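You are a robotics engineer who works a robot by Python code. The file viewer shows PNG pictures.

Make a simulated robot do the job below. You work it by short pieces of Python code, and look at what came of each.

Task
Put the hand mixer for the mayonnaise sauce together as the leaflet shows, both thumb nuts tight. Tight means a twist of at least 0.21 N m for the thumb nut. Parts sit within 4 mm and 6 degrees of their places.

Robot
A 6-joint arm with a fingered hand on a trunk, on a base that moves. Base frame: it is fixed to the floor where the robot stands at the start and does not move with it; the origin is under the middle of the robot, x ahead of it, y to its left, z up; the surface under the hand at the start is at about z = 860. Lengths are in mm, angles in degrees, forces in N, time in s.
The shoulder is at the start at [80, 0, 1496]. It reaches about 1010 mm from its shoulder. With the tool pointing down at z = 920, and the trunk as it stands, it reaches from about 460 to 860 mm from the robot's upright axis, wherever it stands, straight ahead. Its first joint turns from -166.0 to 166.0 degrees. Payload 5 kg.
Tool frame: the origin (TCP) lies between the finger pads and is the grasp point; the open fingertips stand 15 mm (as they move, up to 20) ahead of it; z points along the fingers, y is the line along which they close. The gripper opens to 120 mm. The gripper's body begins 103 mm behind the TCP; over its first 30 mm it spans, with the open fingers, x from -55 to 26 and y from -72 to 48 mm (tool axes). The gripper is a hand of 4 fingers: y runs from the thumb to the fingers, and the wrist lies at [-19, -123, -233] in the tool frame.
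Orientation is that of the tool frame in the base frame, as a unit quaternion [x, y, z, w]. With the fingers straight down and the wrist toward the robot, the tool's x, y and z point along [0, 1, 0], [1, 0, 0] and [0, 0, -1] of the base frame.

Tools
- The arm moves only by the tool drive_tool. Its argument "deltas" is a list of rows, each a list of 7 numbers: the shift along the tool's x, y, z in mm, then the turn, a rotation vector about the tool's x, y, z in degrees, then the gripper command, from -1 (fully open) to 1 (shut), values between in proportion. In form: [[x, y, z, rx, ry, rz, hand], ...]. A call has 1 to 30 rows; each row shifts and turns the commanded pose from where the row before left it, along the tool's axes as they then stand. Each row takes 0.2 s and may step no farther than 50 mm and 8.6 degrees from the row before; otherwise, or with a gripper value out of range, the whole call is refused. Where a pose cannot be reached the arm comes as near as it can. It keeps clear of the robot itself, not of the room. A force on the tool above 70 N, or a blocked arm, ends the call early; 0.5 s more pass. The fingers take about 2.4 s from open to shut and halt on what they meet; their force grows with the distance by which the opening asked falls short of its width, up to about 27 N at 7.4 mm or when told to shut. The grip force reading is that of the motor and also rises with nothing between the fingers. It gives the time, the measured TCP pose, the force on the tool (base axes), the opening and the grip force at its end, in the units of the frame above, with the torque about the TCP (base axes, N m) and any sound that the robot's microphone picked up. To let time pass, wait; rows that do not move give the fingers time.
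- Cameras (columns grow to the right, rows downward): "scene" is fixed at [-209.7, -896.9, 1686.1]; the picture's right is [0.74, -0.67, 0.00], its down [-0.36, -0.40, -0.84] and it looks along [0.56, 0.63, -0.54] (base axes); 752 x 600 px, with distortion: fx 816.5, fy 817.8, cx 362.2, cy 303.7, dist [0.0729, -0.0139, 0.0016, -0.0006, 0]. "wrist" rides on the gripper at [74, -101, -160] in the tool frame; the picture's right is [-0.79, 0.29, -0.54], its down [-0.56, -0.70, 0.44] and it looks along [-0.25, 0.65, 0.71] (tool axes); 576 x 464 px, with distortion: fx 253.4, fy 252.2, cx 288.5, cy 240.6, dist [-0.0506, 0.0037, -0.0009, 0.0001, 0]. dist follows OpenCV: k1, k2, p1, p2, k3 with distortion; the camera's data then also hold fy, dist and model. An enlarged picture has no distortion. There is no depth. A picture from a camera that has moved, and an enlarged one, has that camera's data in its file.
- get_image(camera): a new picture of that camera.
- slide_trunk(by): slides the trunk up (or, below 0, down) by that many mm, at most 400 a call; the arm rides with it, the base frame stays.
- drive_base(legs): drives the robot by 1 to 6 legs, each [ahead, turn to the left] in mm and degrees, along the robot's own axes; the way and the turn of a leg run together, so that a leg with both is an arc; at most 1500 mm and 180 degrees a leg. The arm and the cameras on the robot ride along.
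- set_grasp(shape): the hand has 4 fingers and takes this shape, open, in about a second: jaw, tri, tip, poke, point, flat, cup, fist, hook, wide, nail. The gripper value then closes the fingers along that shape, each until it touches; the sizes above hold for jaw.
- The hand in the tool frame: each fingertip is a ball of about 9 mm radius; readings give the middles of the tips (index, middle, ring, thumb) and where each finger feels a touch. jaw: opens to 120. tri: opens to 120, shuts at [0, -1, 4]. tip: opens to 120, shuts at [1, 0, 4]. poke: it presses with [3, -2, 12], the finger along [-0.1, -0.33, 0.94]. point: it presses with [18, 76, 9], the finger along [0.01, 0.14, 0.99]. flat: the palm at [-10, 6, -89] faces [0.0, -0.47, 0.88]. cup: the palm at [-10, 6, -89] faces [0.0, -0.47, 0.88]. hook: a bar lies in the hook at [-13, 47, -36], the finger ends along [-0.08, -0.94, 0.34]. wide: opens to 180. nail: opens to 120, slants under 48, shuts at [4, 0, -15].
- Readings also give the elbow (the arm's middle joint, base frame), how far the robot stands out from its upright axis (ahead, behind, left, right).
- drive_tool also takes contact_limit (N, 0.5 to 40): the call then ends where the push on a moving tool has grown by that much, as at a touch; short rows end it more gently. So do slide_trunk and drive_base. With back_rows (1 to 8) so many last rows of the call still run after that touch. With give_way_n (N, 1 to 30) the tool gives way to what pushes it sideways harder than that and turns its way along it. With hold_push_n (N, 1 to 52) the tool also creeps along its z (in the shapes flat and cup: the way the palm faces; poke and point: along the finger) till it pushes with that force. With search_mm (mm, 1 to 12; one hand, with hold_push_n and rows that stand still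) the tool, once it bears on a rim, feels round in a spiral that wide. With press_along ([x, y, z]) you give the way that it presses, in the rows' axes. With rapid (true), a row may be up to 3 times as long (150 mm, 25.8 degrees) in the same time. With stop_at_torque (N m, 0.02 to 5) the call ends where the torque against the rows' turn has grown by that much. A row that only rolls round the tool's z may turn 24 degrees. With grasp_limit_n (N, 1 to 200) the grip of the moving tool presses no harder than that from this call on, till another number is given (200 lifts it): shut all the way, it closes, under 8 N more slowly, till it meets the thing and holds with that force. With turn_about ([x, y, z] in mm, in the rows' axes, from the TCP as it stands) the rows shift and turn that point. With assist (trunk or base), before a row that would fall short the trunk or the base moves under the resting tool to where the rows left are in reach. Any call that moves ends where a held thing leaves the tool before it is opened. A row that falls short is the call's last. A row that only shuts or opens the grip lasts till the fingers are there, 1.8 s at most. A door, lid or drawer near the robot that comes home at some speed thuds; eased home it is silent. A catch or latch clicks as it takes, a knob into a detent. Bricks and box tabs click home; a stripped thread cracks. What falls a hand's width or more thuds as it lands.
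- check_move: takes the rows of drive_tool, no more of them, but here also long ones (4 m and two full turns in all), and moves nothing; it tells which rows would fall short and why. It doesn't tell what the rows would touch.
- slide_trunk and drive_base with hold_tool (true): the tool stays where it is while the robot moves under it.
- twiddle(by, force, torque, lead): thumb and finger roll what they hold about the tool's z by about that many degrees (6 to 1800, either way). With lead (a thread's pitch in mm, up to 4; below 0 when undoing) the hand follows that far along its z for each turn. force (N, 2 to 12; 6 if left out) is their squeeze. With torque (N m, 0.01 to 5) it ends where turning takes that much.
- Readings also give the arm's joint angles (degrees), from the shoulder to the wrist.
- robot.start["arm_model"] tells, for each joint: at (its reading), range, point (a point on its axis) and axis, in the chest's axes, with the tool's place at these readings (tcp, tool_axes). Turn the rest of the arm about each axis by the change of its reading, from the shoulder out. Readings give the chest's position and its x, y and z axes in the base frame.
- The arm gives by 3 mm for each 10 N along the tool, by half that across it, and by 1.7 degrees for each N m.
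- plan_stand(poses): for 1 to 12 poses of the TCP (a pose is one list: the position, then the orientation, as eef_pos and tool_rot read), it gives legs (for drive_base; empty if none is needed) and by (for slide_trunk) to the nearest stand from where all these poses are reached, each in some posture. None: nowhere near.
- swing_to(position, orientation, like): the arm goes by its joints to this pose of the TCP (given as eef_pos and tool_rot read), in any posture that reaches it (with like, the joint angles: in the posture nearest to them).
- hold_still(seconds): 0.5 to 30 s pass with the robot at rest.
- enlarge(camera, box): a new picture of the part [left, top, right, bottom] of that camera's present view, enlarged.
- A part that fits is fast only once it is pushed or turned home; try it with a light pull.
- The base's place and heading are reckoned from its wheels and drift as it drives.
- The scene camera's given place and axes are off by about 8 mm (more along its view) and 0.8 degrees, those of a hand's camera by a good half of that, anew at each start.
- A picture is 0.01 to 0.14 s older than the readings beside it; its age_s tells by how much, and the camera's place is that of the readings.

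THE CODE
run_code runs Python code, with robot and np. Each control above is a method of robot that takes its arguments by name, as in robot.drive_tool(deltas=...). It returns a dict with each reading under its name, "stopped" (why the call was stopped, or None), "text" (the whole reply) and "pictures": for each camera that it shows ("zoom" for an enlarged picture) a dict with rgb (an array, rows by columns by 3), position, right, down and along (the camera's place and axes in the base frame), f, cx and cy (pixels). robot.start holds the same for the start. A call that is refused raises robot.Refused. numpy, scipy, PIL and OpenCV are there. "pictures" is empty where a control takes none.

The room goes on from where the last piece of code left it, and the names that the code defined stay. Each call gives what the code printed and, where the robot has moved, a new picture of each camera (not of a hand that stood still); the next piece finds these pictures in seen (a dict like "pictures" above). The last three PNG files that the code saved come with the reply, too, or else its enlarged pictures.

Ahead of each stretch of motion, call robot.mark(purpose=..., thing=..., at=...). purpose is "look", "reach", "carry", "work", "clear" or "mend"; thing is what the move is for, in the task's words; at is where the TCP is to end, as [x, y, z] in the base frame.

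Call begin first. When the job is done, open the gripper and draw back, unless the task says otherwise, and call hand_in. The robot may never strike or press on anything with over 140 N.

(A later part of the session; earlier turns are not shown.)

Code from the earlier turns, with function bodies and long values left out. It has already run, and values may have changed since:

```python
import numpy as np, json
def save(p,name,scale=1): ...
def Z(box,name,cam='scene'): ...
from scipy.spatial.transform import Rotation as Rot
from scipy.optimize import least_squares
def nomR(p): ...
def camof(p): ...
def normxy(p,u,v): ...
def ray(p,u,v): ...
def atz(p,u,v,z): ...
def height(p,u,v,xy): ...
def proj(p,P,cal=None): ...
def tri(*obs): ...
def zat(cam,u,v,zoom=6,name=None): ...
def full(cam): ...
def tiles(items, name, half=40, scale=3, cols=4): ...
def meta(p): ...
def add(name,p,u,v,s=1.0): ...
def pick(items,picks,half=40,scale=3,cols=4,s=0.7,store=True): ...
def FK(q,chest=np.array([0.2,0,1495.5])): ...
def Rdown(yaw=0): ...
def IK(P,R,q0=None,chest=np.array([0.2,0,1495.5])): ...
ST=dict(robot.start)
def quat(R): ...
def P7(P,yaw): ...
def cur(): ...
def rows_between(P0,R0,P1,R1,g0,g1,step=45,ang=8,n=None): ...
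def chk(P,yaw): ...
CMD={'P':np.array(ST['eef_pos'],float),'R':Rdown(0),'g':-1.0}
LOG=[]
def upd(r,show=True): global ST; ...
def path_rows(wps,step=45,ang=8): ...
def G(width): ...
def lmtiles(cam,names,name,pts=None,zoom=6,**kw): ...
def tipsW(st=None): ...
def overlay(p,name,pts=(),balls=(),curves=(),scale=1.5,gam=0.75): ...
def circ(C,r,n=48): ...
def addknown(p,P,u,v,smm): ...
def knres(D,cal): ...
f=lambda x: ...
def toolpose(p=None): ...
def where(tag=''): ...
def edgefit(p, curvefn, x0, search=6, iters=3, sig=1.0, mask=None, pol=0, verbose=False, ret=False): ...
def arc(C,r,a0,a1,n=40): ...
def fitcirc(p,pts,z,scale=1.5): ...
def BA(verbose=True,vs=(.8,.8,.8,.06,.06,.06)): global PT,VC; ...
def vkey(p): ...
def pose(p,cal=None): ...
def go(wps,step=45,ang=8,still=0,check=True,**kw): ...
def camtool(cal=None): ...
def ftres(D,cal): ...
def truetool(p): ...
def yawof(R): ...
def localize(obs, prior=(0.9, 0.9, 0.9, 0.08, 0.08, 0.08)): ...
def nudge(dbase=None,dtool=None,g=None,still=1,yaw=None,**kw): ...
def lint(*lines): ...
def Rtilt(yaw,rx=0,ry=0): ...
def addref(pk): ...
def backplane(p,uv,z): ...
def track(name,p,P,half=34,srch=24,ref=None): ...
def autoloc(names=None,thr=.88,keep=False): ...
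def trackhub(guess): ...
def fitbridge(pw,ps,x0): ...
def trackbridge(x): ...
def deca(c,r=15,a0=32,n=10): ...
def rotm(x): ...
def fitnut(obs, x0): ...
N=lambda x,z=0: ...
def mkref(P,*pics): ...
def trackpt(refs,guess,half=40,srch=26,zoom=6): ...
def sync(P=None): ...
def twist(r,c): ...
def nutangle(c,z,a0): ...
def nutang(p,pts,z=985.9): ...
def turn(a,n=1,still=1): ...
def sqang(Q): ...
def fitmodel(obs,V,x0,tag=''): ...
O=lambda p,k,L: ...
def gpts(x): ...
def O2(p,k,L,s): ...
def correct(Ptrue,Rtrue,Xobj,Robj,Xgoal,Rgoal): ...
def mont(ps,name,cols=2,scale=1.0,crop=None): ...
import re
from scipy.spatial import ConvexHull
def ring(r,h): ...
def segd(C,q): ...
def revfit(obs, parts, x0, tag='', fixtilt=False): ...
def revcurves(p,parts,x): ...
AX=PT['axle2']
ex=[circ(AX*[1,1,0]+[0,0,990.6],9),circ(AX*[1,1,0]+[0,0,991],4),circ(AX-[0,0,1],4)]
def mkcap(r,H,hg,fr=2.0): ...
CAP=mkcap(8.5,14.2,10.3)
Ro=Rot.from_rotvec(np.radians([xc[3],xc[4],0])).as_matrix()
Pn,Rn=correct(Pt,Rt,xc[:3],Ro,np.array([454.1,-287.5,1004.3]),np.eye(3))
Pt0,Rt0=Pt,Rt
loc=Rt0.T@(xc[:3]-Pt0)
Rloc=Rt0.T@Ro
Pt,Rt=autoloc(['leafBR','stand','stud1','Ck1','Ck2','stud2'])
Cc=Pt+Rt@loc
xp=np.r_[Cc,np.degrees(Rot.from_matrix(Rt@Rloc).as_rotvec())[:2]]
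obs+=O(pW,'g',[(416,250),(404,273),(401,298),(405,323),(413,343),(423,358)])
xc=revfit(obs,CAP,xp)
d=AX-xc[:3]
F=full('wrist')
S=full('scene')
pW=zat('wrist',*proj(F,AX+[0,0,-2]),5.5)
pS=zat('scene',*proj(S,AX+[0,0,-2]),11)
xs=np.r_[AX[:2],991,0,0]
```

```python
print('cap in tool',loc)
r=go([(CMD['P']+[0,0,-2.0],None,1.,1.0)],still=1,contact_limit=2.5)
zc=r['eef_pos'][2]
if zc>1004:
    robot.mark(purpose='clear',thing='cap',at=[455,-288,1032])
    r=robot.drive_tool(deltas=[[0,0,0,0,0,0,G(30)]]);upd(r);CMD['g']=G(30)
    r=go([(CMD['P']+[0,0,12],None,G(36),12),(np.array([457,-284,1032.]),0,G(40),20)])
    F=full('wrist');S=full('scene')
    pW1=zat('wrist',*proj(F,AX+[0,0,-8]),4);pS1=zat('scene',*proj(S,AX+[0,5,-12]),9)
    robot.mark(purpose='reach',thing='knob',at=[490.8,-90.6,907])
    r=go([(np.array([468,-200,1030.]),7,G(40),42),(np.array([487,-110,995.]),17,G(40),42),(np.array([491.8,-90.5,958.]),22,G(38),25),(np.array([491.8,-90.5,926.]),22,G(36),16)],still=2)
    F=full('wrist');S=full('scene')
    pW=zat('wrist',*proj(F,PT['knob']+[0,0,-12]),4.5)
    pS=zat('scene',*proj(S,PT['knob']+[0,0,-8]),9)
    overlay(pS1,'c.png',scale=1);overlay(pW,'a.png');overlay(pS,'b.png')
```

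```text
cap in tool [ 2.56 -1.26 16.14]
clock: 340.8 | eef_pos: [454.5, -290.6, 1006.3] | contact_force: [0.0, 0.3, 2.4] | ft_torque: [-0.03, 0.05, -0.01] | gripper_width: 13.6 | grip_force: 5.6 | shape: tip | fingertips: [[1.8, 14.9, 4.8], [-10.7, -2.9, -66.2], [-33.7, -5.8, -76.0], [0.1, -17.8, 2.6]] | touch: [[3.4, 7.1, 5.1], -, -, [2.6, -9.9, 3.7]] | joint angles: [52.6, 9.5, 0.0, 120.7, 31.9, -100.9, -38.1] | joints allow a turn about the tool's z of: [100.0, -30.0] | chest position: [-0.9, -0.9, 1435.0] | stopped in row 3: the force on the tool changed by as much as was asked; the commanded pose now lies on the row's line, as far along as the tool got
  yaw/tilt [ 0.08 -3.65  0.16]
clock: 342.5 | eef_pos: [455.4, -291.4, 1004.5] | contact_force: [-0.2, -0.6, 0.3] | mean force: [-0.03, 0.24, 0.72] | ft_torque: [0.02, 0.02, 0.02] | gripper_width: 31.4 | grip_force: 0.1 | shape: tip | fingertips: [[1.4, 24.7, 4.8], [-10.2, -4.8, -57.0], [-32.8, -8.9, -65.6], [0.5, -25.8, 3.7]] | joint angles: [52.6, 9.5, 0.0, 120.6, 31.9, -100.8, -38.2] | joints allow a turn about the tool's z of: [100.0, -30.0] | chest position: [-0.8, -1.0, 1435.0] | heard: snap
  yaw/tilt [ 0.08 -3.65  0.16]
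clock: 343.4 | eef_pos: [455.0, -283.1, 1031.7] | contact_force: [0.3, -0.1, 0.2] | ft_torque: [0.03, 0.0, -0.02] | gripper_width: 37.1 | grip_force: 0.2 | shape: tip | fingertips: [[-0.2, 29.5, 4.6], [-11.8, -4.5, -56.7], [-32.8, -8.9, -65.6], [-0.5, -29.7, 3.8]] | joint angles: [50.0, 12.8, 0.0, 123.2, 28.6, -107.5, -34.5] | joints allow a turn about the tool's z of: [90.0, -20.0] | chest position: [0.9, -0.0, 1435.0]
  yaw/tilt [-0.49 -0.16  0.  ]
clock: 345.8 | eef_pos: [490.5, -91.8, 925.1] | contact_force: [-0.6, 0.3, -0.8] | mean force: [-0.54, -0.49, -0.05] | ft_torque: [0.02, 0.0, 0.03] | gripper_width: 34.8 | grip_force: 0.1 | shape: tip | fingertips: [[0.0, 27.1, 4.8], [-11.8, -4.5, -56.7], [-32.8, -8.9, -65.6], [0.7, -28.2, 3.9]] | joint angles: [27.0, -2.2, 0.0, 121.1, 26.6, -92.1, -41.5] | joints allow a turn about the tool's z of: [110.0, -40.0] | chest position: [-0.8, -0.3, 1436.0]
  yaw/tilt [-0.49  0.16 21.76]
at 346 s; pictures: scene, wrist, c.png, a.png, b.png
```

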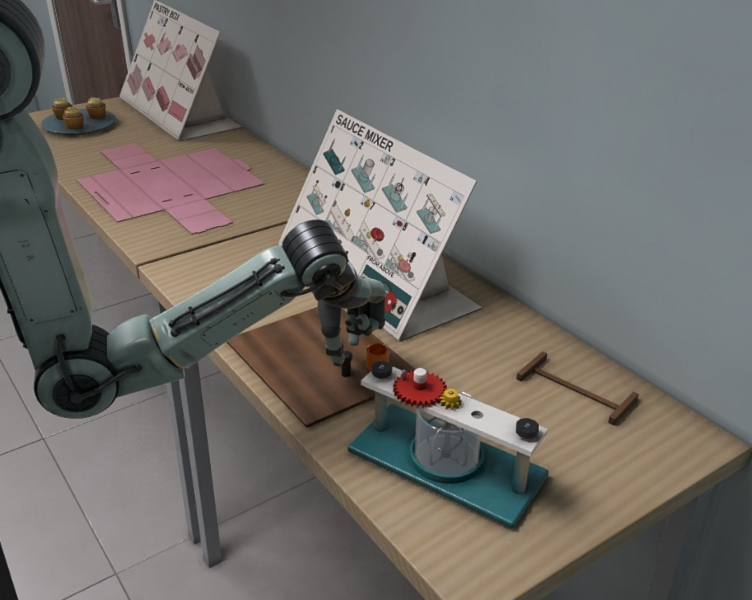

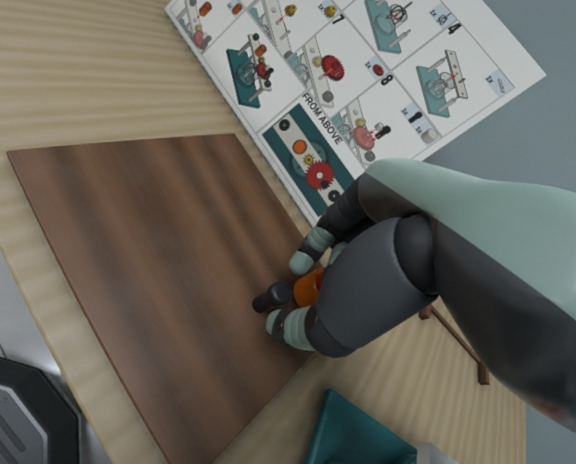

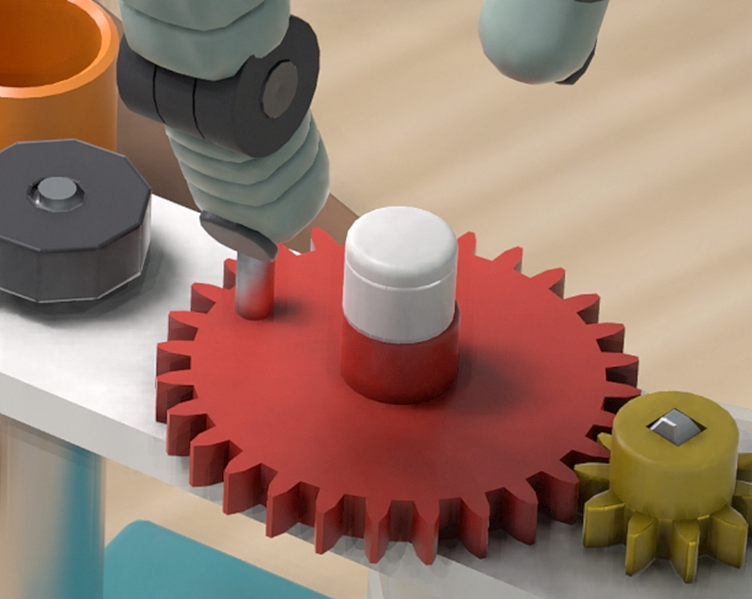

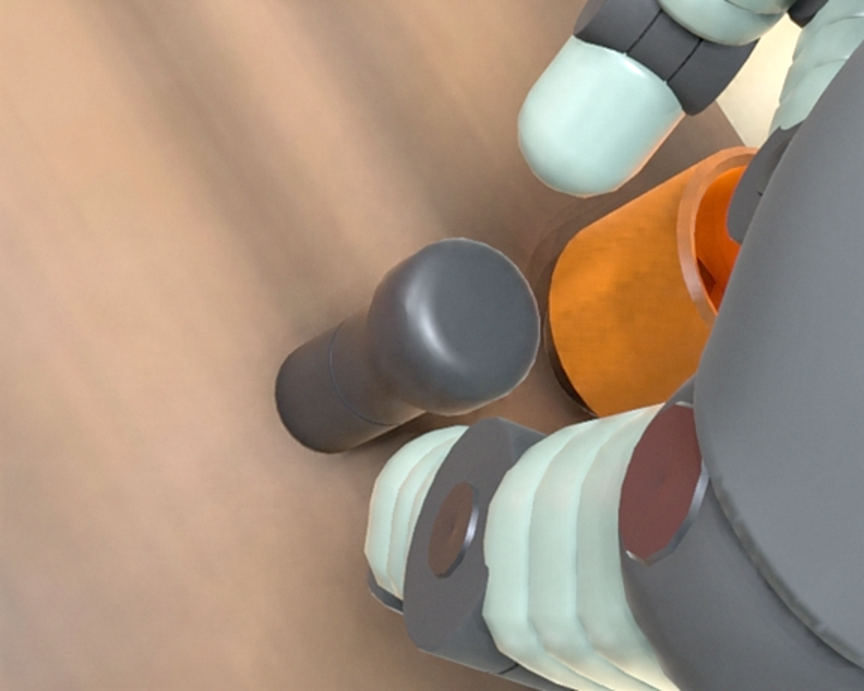

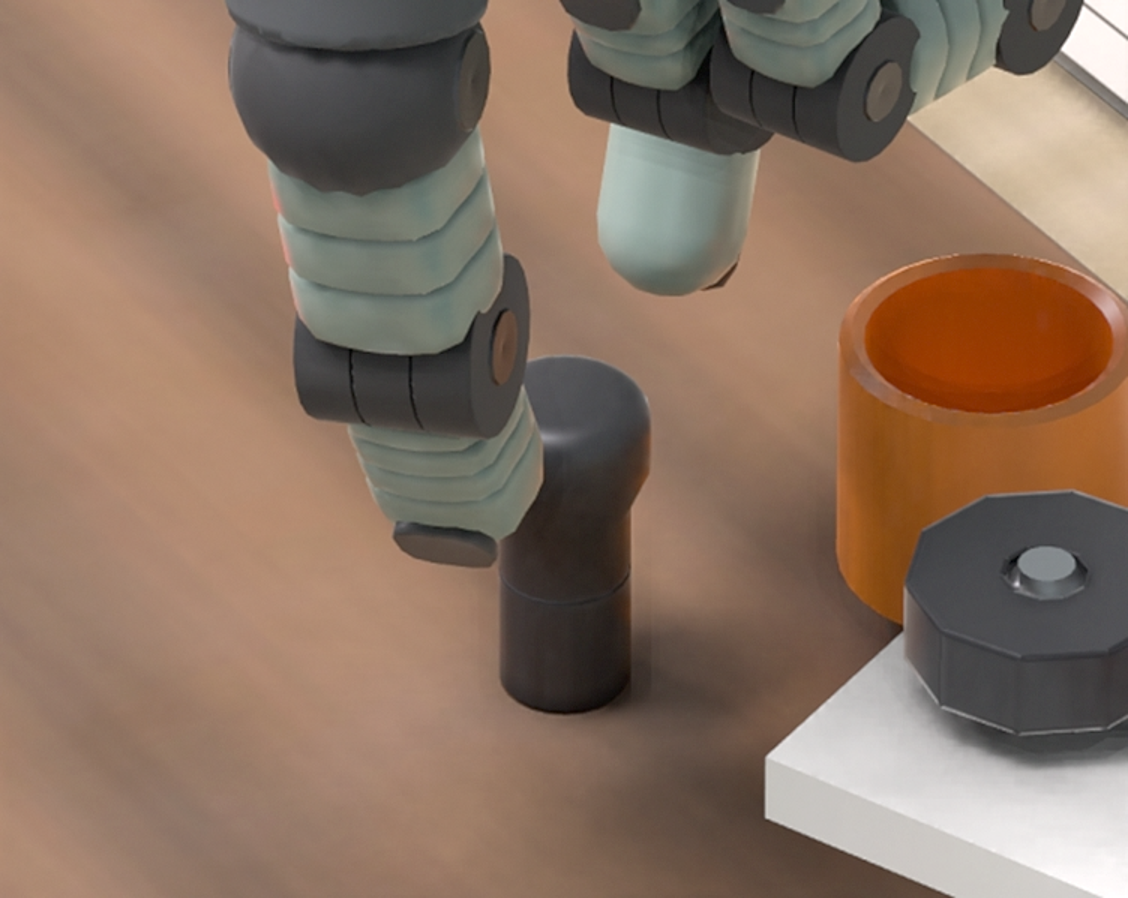

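```python
for i,l in enumerate(LOG):
    m=re.search(r'heard: .*',l['text'])
    if m: print(i,l.get('clock'),l['eef_pos'],m.group(0))
obs=O(pW,'sh',[(276,385),(282,365),(295,350),(320,335),(279,410),(292,435),(312,449),(335,453),(360,445),(385,431)])
obs+=O(pW,'g',[(338,326),(331,345),(330,365),(336,390),(350,410),(368,422),(390,426)])
obs+=O(pW,'h',[(372,300),(385,277),(405,260),(430,244),(458,238),(490,246),(515,266),(533,293),(540,325),(536,355),(522,381),(500,398),(470,411),(448,415)])
obs+=O(pS,'sh',[(500,560),(500,620),(500,672),(508,695),(530,708),(565,714),(598,709),(622,695),(630,675),(630,620),(630,540)])
obs+=O(pS,'g',[(505,583),(525,597),(560,604),(595,600),(620,588)])
obs+=O(pS,'h',[(530,362),(565,356),(600,361),(628,374),(645,395),(650,420),(650,460)])
def mkknob(rs,hg,rh,h1,H,fr):
    return {'sh':[(rs-.5,0),(rs,.5),(rs,24)],'g':[(rs,hg)],'h':[(rs,h1-8),(rh,h1),(rh,H-fr)]+[(rh-fr+fr*np.cos(a),H-fr+fr*np.sin(a)) for a in np.radians([22,45,68,90])]}
def fitshape(obs,mk,q0,x0):
    def res(z):
        parts=mk(*z[3:]);cache={};out=[]
        for p,u,v,k in obs:
            if (id(p),k) not in cache: cache[id(p),k]=ConvexHull(proj(p,z[:3]+np.vstack([ring(*a) for a in parts[k]]))).equations
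            E=cache[id(p),k];out.append((E[:,:2]@[u,v]+E[:,2]).max())
        return out+list(.7*(z[3:]-q0))
    s=least_squares(res,np.r_[x0,q0],loss='soft_l1');print(s.x,np.sqrt(np.mean(s.fun**2)));return s.x
Pt,Rt=autoloc(['leafBL','leafBR','stand'])
z=fitshape(obs,mkknob,np.array([8,16,10.4,33,42,3.5]),[490.3,-89.5,867.6]);KNOB=mkknob(*z[3:]);xk=np.r_[z[:3],0,0]
print('tool',Pt,'knob in tool',Rt.T@(z[:3]-Pt))
overlay(pW,'a.png',curves=revcurves(pW,KNOB,xk));overlay(pS,'b.png',curves=revcurves(pS,KNOB,xk))
```

```text
130 342.5 [455.4, -291.4, 1004.5] heard: snap
[('leafBL', 0.97)]
[490.65 -89.32 866.88   7.92  16.82  10.38  32.64  41.95   3.14] 0.4572494006726307
tool [489.38 -91.38 923.36] knob in tool [ 1.71  2.05 56.47]
at 346 s; pictures: a.png, b.png
```

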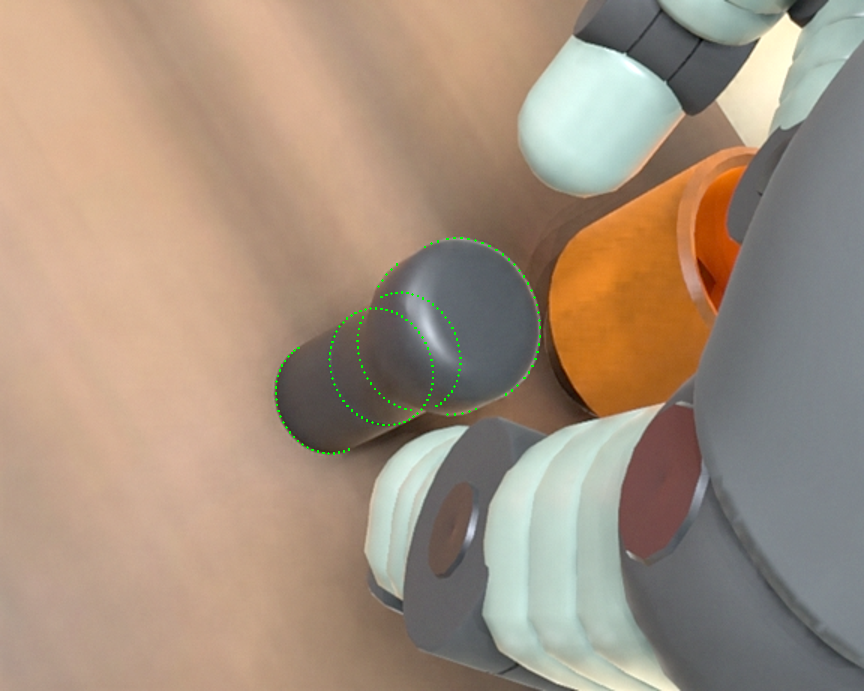

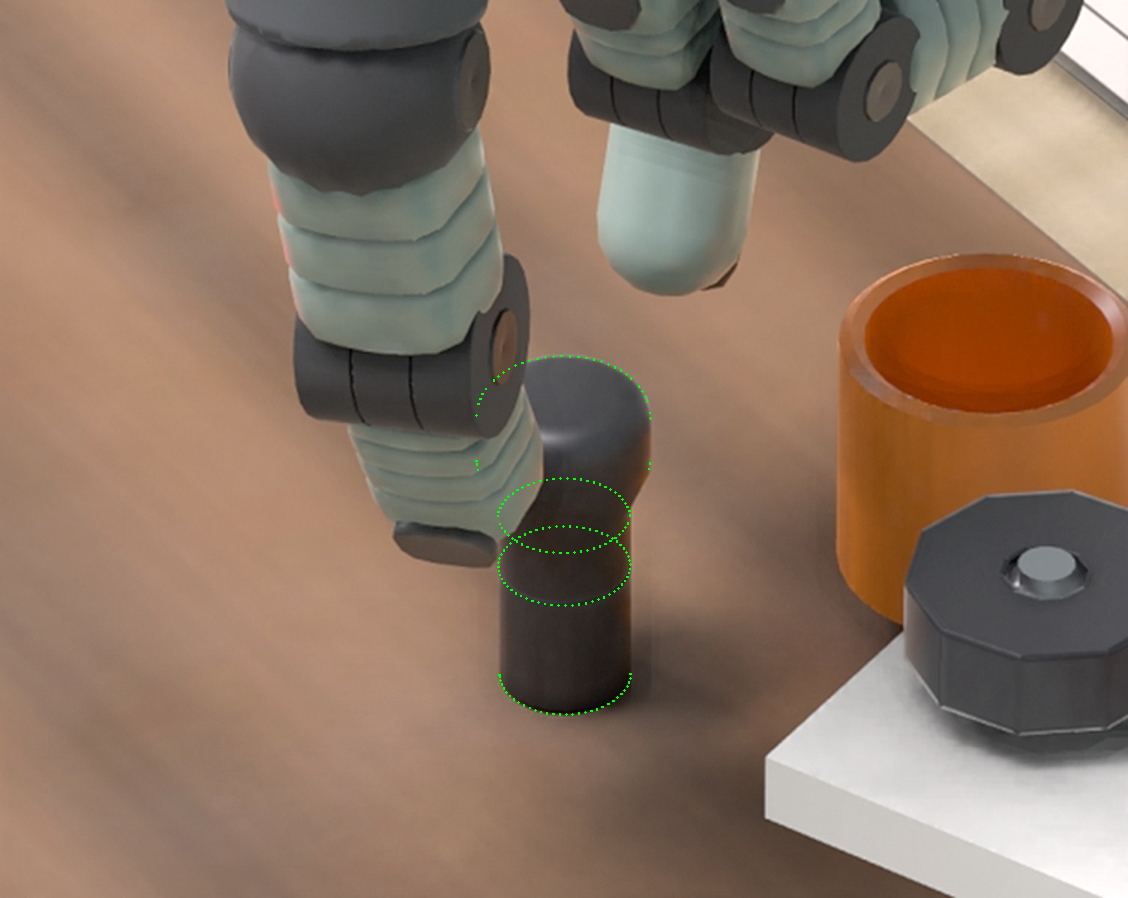

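```python
r=go([(CMD['P']+[2.0,1.6,-6],None,G(34),6),(CMD['P']+[2.0,1.6,-18],None,G(30),4)],still=2,contact_limit=2.5)
F=full('wrist');S=full('scene')
Pt,Rt=truetool(F);print(Pt,'knob head in tool',Rt.T@(z[:3]+[0,0,35.7]-Pt))
pW=zat('wrist',*proj(F,PT['knob']+[0,0,-16]),4.5)
pS=zat('scene',*proj(S,PT['knob']+[0,0,-12]),9)
balls=[(Pt+Rt@np.array(t),9) for i,t in enumerate(ST['fingertips']) if i in(0,3)]
overlay(pW,'a.png',curves=revcurves(pW,KNOB,xk),balls=balls);overlay(pS,'b.png',curves=revcurves(pS,KNOB,xk),balls=balls)
```

```text
clock: 347.4 | eef_pos: [490.2, -89.9, 906.1] | contact_force: [0.2, -0.2, -0.2] | mean force: [0.03, 0.25, -0.21] | ft_torque: [-0.01, 0.01, 0.0] | gripper_width: 29.1 | grip_force: 0.0 | shape: tip | fingertips: [[0.2, 25.4, 4.3], [-11.8, -4.5, -56.7], [-32.8, -8.9, -65.6], [-0.4, -25.8, 4.4]] | joint angles: [26.5, -3.1, 0.0, 118.7, 26.4, -89.0, -42.5] | joints allow a turn about the tool's z of: [110.0, -50.0] | chest position: [-0.8, -0.3, 1436.0]
  yaw/tilt [-0.41  0.08 21.76]
[491.45 -88.76 905.14] knob head in tool [-0.21 -0.95  2.57]
at 347 s; pictures: scene, wrist, a.png, b.png
```

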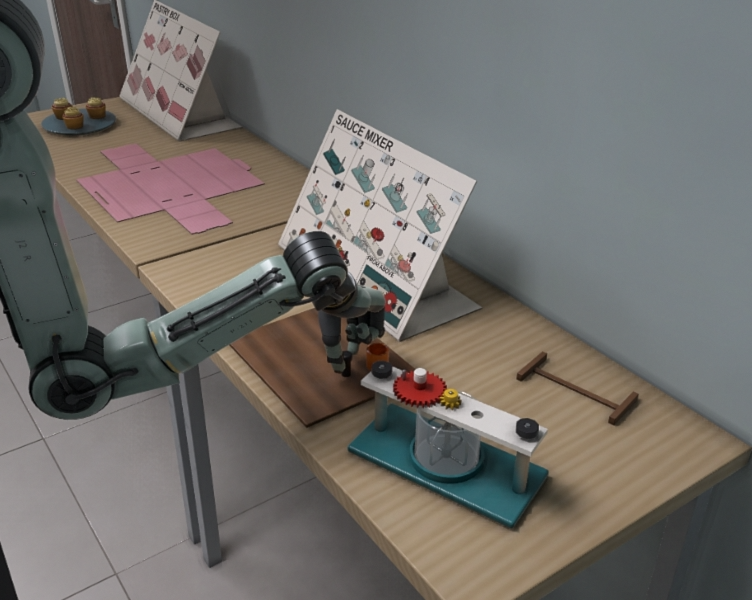

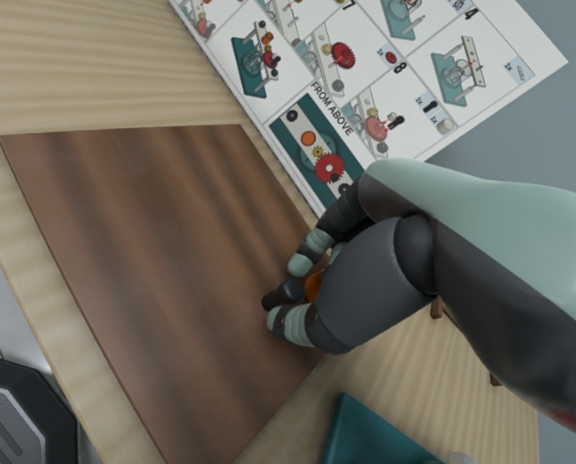

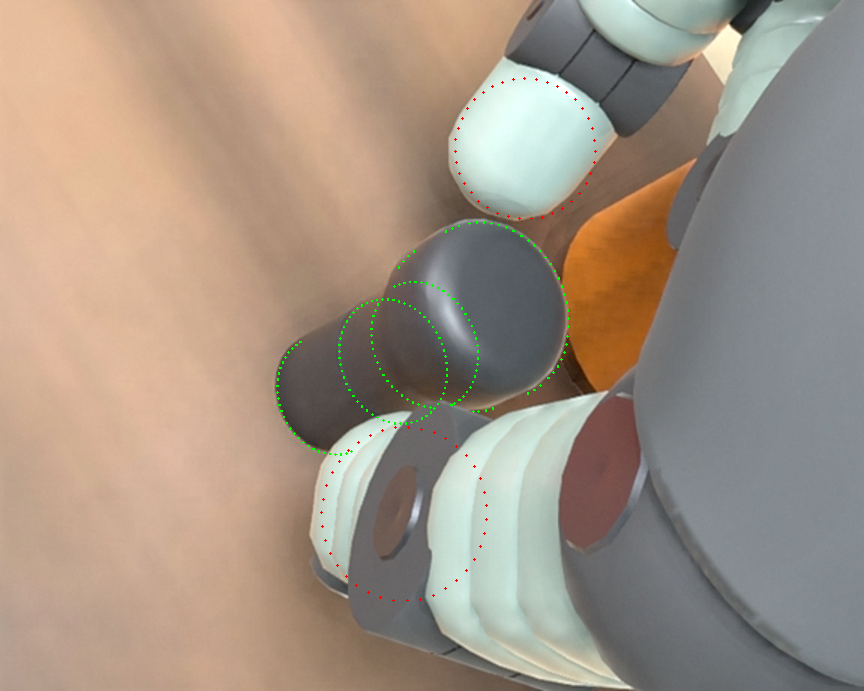

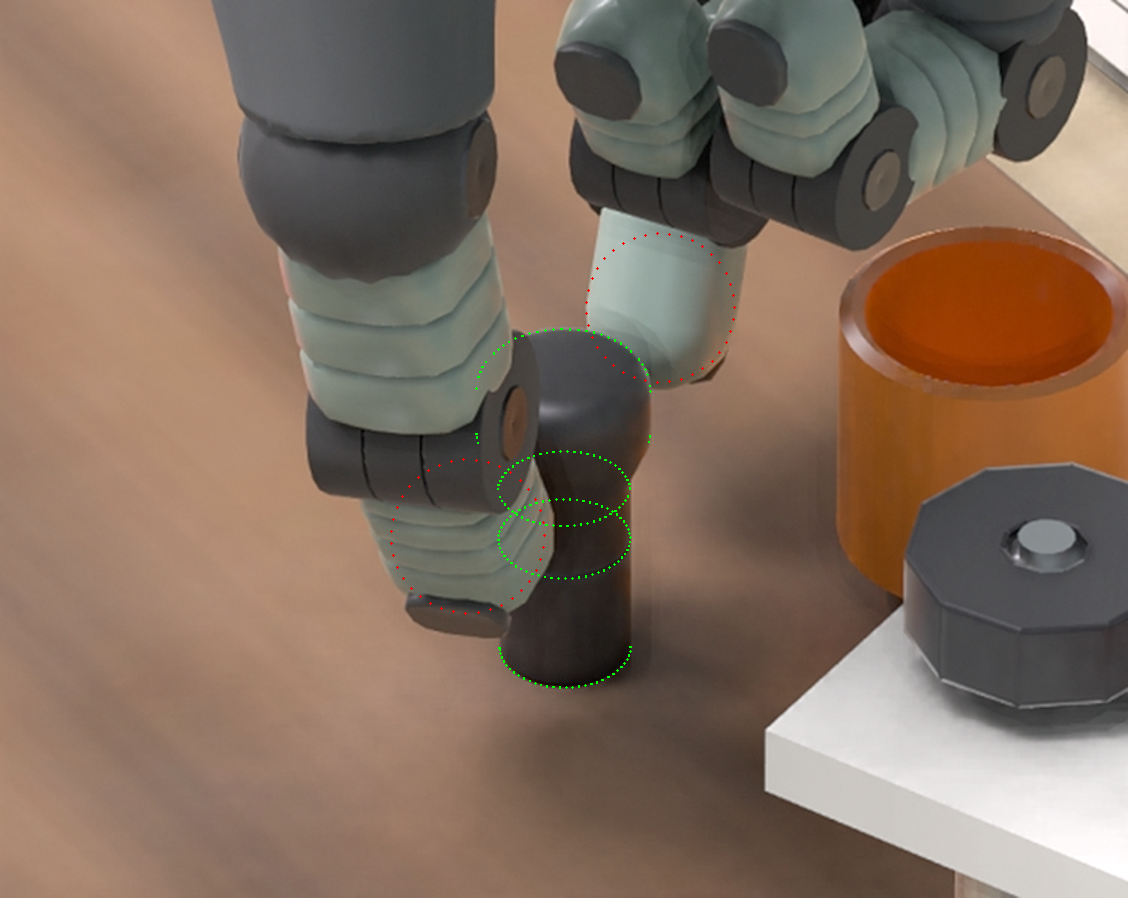

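```python
r=robot.drive_tool(deltas=[[0,0,0,0,0,0,1.]]*6,grasp_limit_n=9);upd(r);CMD['g']=1.
w0=r['gripper_width']
ok=r['grip_force']>3 and 15<w0<23
if ok:
    robot.mark(purpose='carry',thing='knob',at=[449.5,-263,1017.5])
    r=go([(CMD['P']+[0,0,18],None,1.,7)],still=0)
    ok=r['grip_force']>2.5 and abs(r['gripper_width']-w0)<1.5
print(ok)
if ok:
    r=go([(np.array([490,-98,985.]),16,1.,28),(np.array([478,-135,1038.]),6,1.,32),(np.array([455,-235,1044.]),-4,1.,36),(np.array([450.5,-262,1040.]),-5,1.,14)],still=2)
    Pt,Rt=autoloc(['leafBR','stand','stud1','Ck1','Ck2','stud2'])
F=full('wrist');S=full('scene')
Pt,Rt=truetool(F);Cc=Pt+Rt@np.array([0,-1,38.]);print(Cc)
pW=zat('wrist',*proj(F,Cc+[0,0,8]),4.5)
pS=zat('scene',*proj(S,Cc+[0,0,8]),9)
overlay(pW,'a.png');overlay(pS,'b.png')
```

```text
clock: 349.6 | eef_pos: [490.2, -89.9, 906.1] | contact_force: [0.3, 0.1, -0.5] | mean force: [0.06, 0.05, 0.11] | ft_torque: [-0.02, 0.02, 0.0] | gripper_width: 13.3 | grip_force: 8.9 | shape: tip | fingertips: [[2.2, 16.6, 5.1], [-10.9, -3.7, -68.8], [-33.1, -5.8, -76.9], [-0.1, -17.7, 3.5]] | touch: [[2.7, 10.6, 4.7], -, -, [-0.1, -9.7, 3.9]] | joint angles: [26.5, -3.1, 0.0, 118.7, 26.4, -89.0, -42.5] | joints allow a turn about the tool's z of: [110.0, -50.0] | chest position: [-0.7, -0.3, 1436.0]
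  yaw/tilt [-0.41  0.08 21.76]
False
[490.61 -89.42 867.16]
at 350 s; pictures: scene, wrist, a.png, b.png
```

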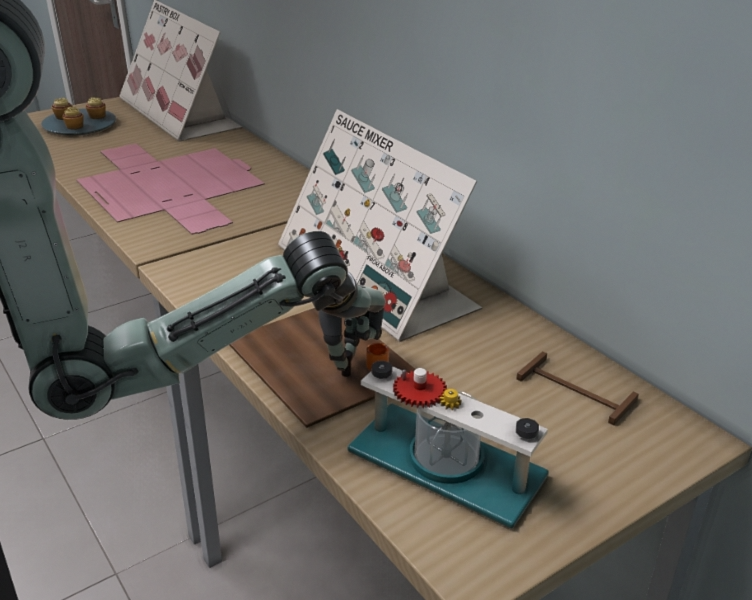

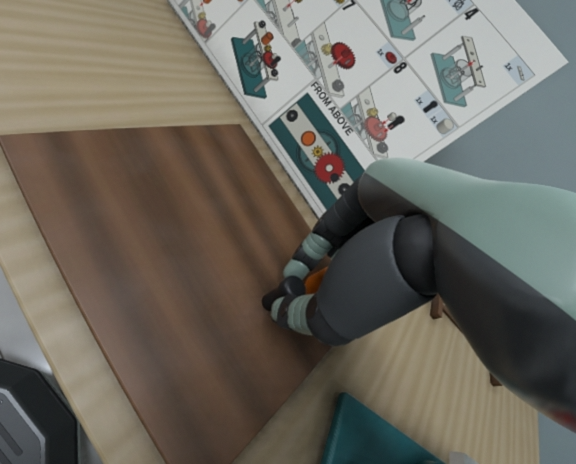

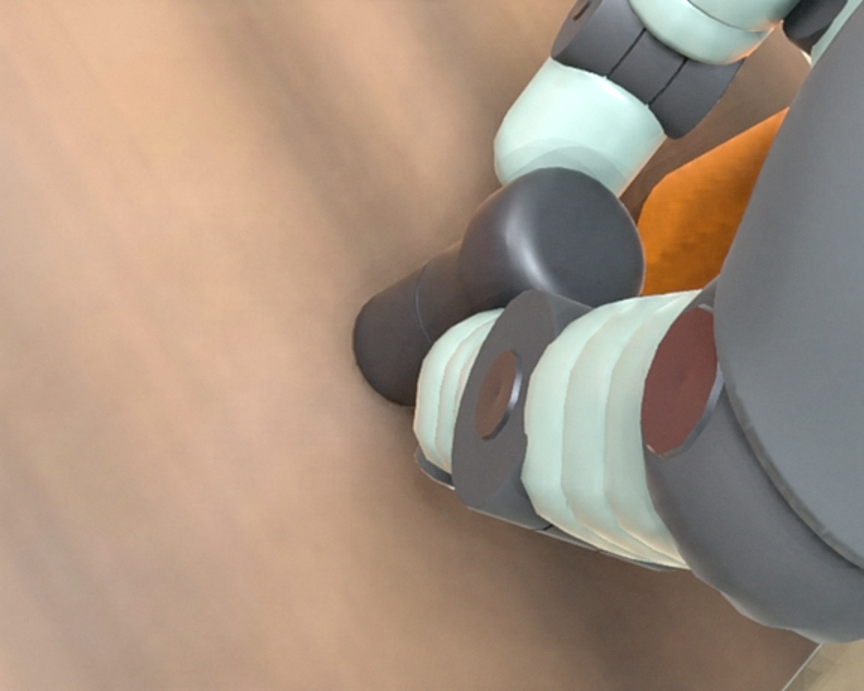

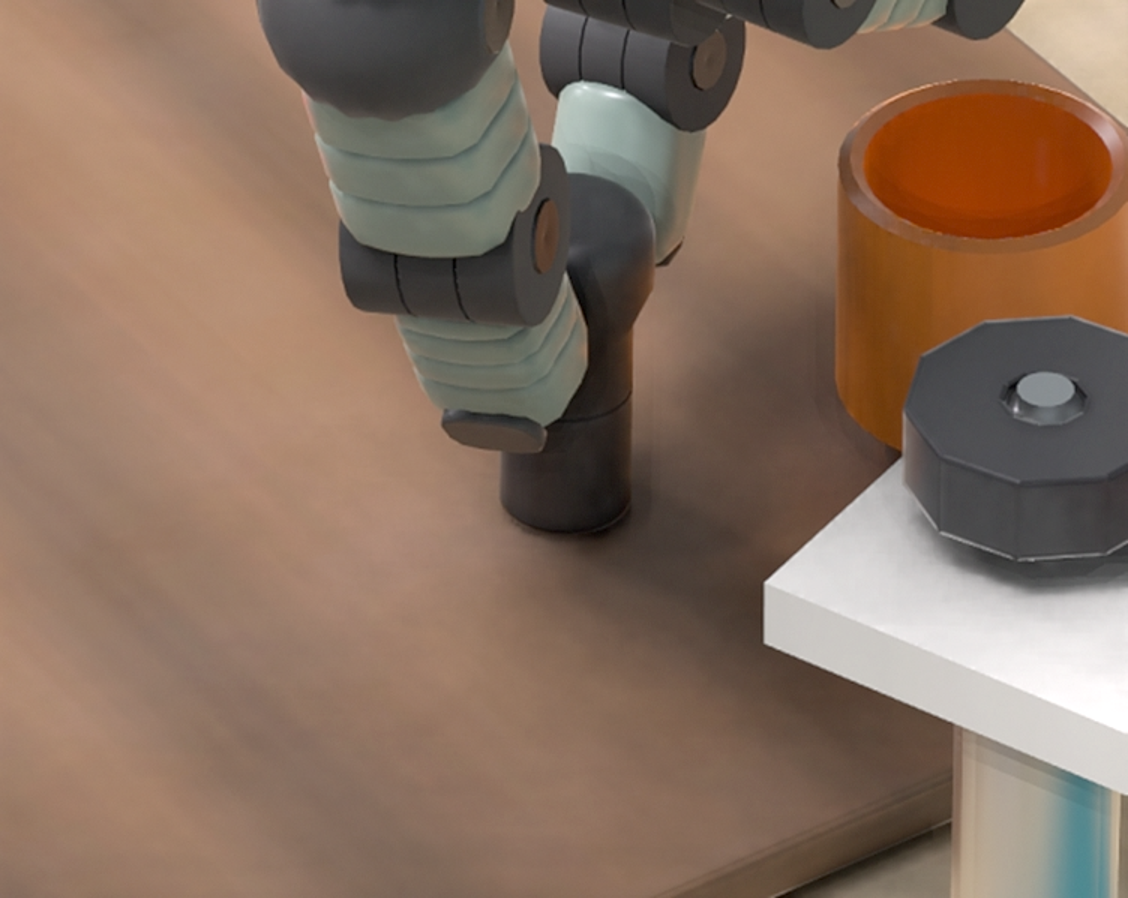

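```python
robot.mark(purpose='carry',thing='knob',at=[449.5,-263,1017.5])
r=go([(CMD['P']+[0,0,18],None,1.,7),(np.array([490,-98,985.]),16,1.,28),(np.array([478,-135,1038.]),6,1.,32),(np.array([455,-235,1044.]),-4,1.,36),(np.array([450.2,-262,1040.]),-5,1.,14)],still=2)
Pt,Rt=autoloc(['leafBR','stand','stud1','Ck1','Ck2','stud2'])
F=full('wrist');S=full('scene')
Pt,Rt=truetool(F);Cc=Pt+Rt@np.array([0,-1,38.]);print(Cc)
pW=zat('wrist',*proj(F,Cc+[0,0,8]),4.5)
pS=zat('scene',*proj(S,Cc+[0,0,8]),9)
overlay(pW,'a.png');overlay(pS,'b.png')
```

```text
clock: 352.9 | eef_pos: [449.0, -261.9, 1038.1] | contact_force: [0.4, 0.3, -0.4] | mean force: [0.91, -0.76, -0.47] | ft_torque: [0.04, 0.02, 0.02] | gripper_width: 14.4 | grip_force: 8.5 | shape: tip | fingertips: [[2.2, 16.6, 5.1], [-10.6, -1.4, -68.8], [-33.4, -4.8, -78.1], [1.3, -18.6, 3.9]] | touch: [[2.1, 9.9, 4.6], -, -, [1.1, -10.2, 3.6]] | joint angles: [47.9, 10.2, 0.0, 128.3, 25.3, -107.7, -28.3] | joints allow a turn about the tool's z of: [80.0, -20.0] | chest position: [-0.7, -0.8, 1436.0]
  yaw/tilt [-0.24 -0.08 -5.11]
[('leafBR', 0.99), ('stand', 1.0), ('stud1', 0.91)]
loc [ 0.2   0.19  0.86  0.02  0.01 -0.06] res [ 0.9  0.4 -1.  -0.5 -0.1 -0. ]
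TRUE [ 449.41 -263.03 1037.77] [-0.16 -0.14 -5.17] minus cmd [-0.79 -1.03 -2.23]
[ 448.5  -263.05  999.76]
at 353 s; pictures: scene, wrist, a.png, b.png
```

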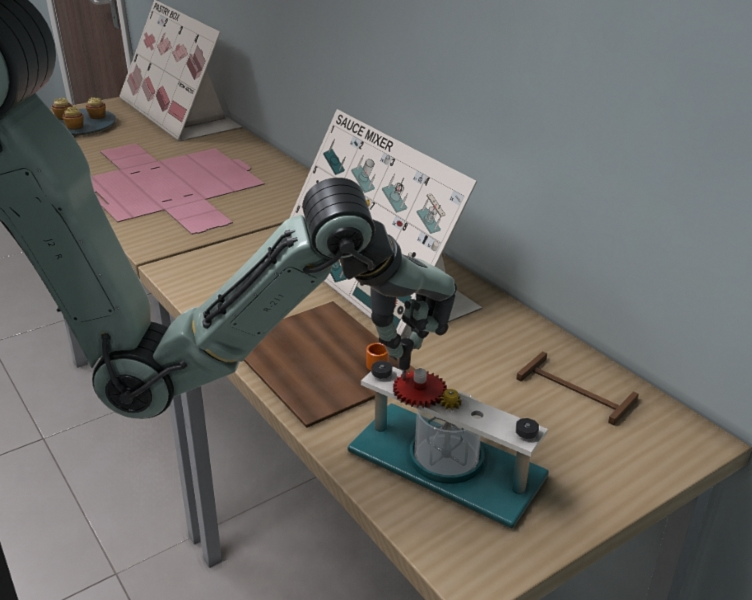

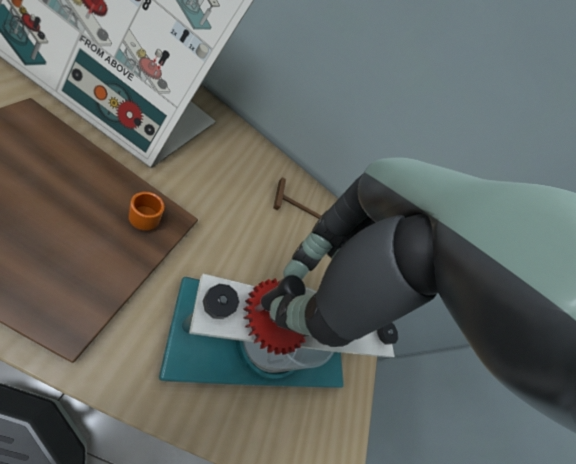

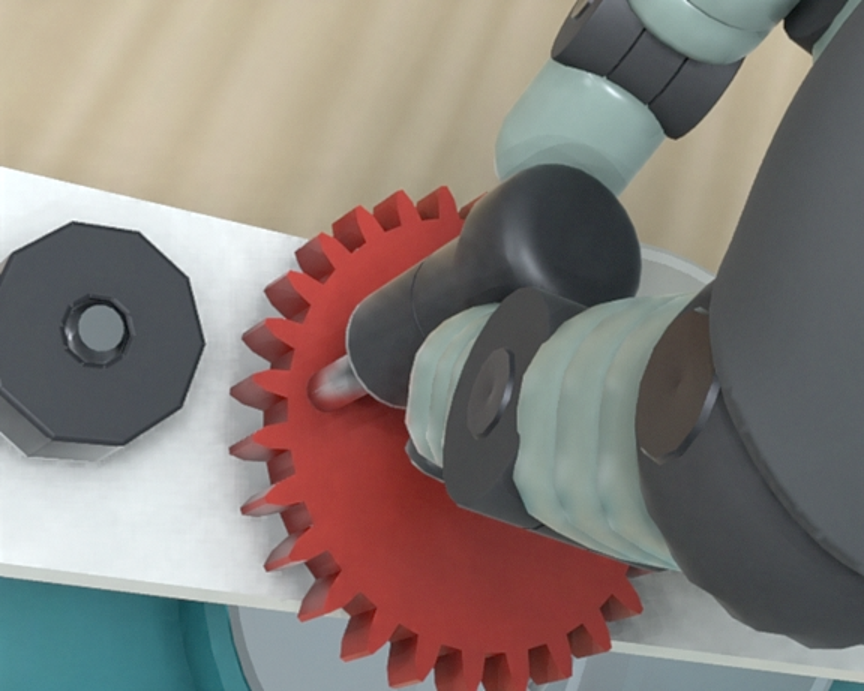

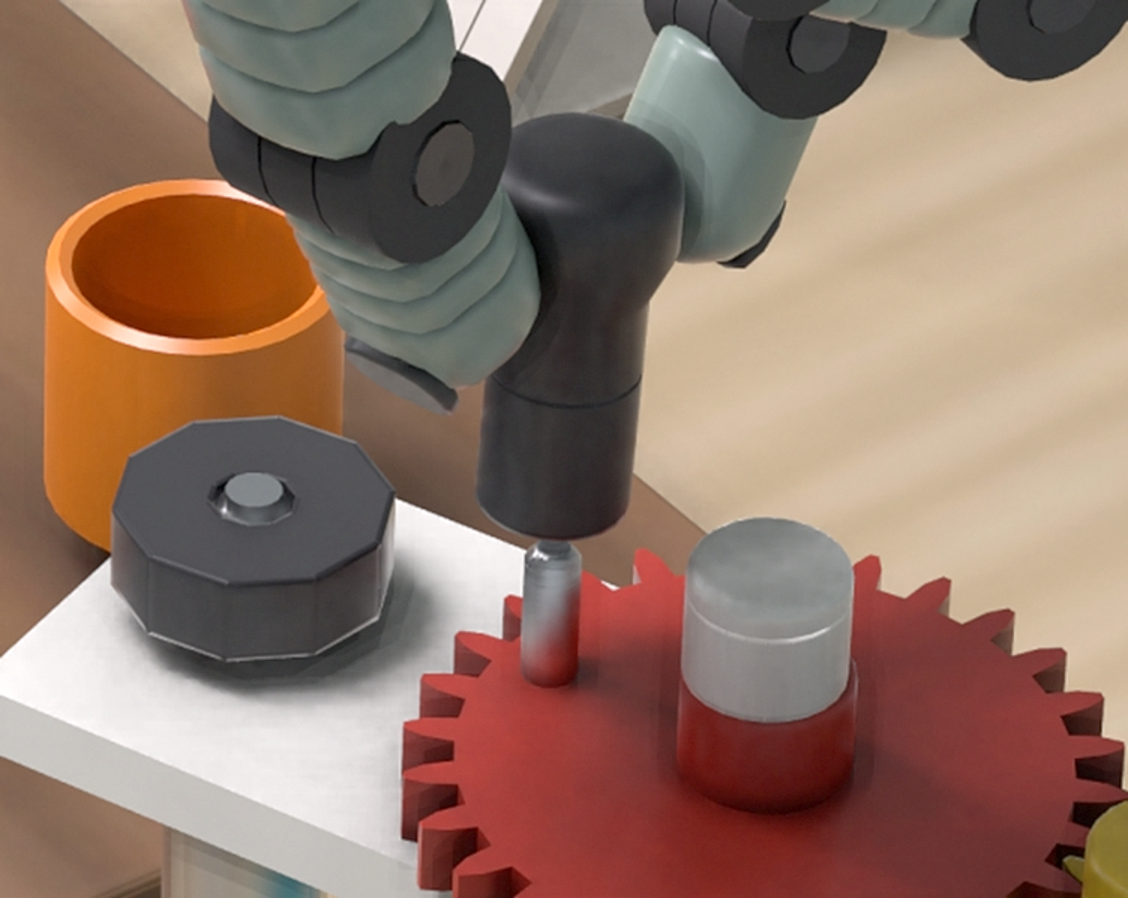

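```python
obs=O(pW,'sh',[(347,340),(351,318),(362,300),(385,284),(415,265),(352,366),(365,389),(385,403),(402,407)])
obs+=O(pW,'g',[(421,262),(414,280),(413,300),(417,322),(424,337)])
obs+=O(pW,'h',[(467,218),(482,198),(505,180),(530,168),(555,164),(585,172),(612,191),(632,222),(641,255),(638,287)])
obs+=O(pS,'sh',[(483,400),(480,450),(477,490),(487,515),(515,533),(552,540),(590,536),(617,523),(629,503),(636,430),(644,340)])
obs+=O(pS,'g',[(497,382),(520,397),(560,406),(600,405),(628,393)])
obs+=O(pS,'h',[(520,128),(550,116),(580,113),(620,120),(655,139),(677,167),(684,195),(681,240)])
xk=revfit(obs,KNOB,[448.5,-263,1000,0,0],'knob')
PIN={'s':[(3,0),(3,15.1),(2,16.1)]}
ob2=O(pW,'s',[(309,388),(313,376),(328,367),(345,356),(313,403),(326,411),(345,405),(362,397)])+O(pS,'s',[(521,672),(528,682),(550,688),(570,683),(578,672),(580,620),(582,562),(525,560),(523,620),(574,547),(532,546)])
xpin=revfit(ob2,PIN,[448.2,-262.3,979,0,0],'pin',fixtilt=True)
overlay(pW,'a.png',curves=revcurves(pW,KNOB,xk)+revcurves(pW,PIN,xpin));overlay(pS,'b.png',curves=revcurves(pS,KNOB,xk)+revcurves(pS,PIN,xpin))
```

```text
knob [ 448.27 -261.41 1000.75    0.75    2.58] rms 0.81
pin [ 448.23 -262.02  978.83   -0.     -0.  ] rms 1.05
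at 353 s; pictures: a.png, b.png
```

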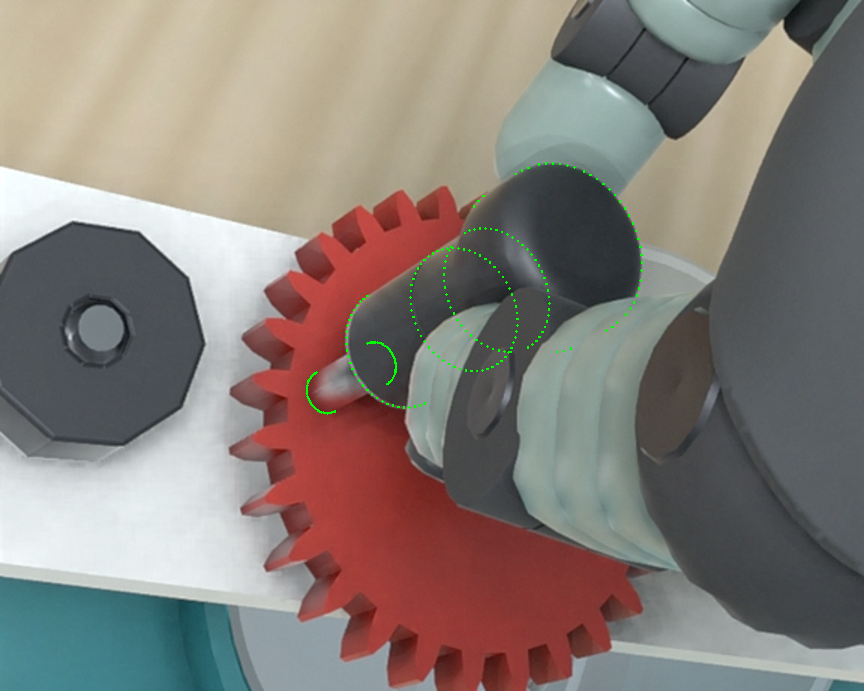

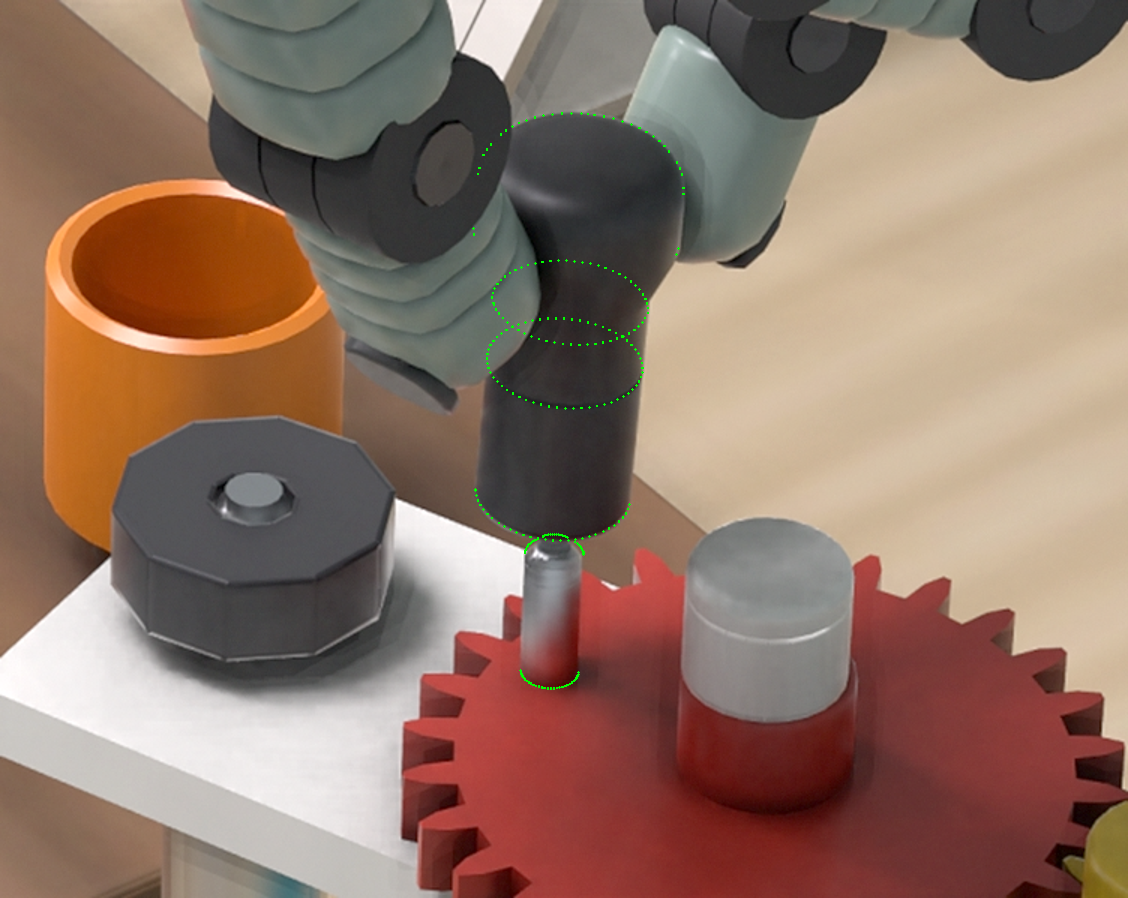

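```python
Ro=Rot.from_rotvec(np.radians([xk[3],xk[4],0])).as_matrix()
Pn,Rn=correct(Pt,Rt,xk[:3],Ro,np.array([448.2,-262.05,997.0]),np.eye(3));print(Pn,yawof(Rn))
r=go([(Pn,Rn,1.,1.6)],ang=1.2,still=2,contact_limit=2.5)
loc=Rt.T@(xk[:3]-Pt);Rloc=Rt.T@Ro
Pt,Rt=autoloc(['leafBR','stand','stud1','Ck1','Ck2','stud2'])
F=full('wrist');S=full('scene');Cc=Pt+Rt@loc;xp=np.r_[Cc,np.degrees(Rot.from_matrix(Rt@Rloc).as_rotvec())[:2]];print(xp)
pW=zat('wrist',*proj(F,Cc+[0,0,8]),4.5)
pS=zat('scene',*proj(S,Cc+[0,0,8]),9)
overlay(pW,'a.png',curves=revcurves(pW,KNOB,xp)+revcurves(pW,PIN,xpin));overlay(pS,'b.png',curves=revcurves(pS,KNOB,xp)+revcurves(pS,PIN,xpin))
```

```text
[ 448.46 -262.16 1036.28] [-0.64 -2.61 -5.  ]
clock: 354.1 | eef_pos: [446.3, -262.6, 1035.1] | contact_force: [-0.7, -0.6, -1.4] | mean force: [-0.12, 0.3, -0.13] | ft_torque: [-0.04, -0.01, -0.02] | gripper_width: 14.4 | grip_force: 8.5 | shape: tip | fingertips: [[2.2, 16.6, 5.1], [-10.6, -1.4, -68.8], [-33.4, -4.8, -78.1], [1.3, -18.6, 3.9]] | touch: [[2.5, 10.1, 5.8], -, -, [1.2, -9.8, 4.6]] | joint angles: [48.9, 8.2, 0.0, 129.4, 26.6, -104.7, -29.6] | joints allow a turn about the tool's z of: [80.0, -30.0] | chest position: [-0.7, -0.4, 1436.0]
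  yaw/tilt [-0.89 -2.51 -5.1 ]
[('leafBR', 0.99), ('stand', 0.99), ('stud1', 0.9)]
loc [-0.08  0.18  0.58  0.02  0.01 -0.01] res [ 1.   0.1 -0.9 -0.2 -0.2  0.1]
TRUE [ 447.37 -262.78 1034.34] [-0.93 -2.56 -5.08] minus cmd [-1.09 -0.62 -1.95]
[ 447.77 -261.72  997.28   -0.12    0.2 ]
at 354 s; pictures: scene, wrist, a.png, b.png
```

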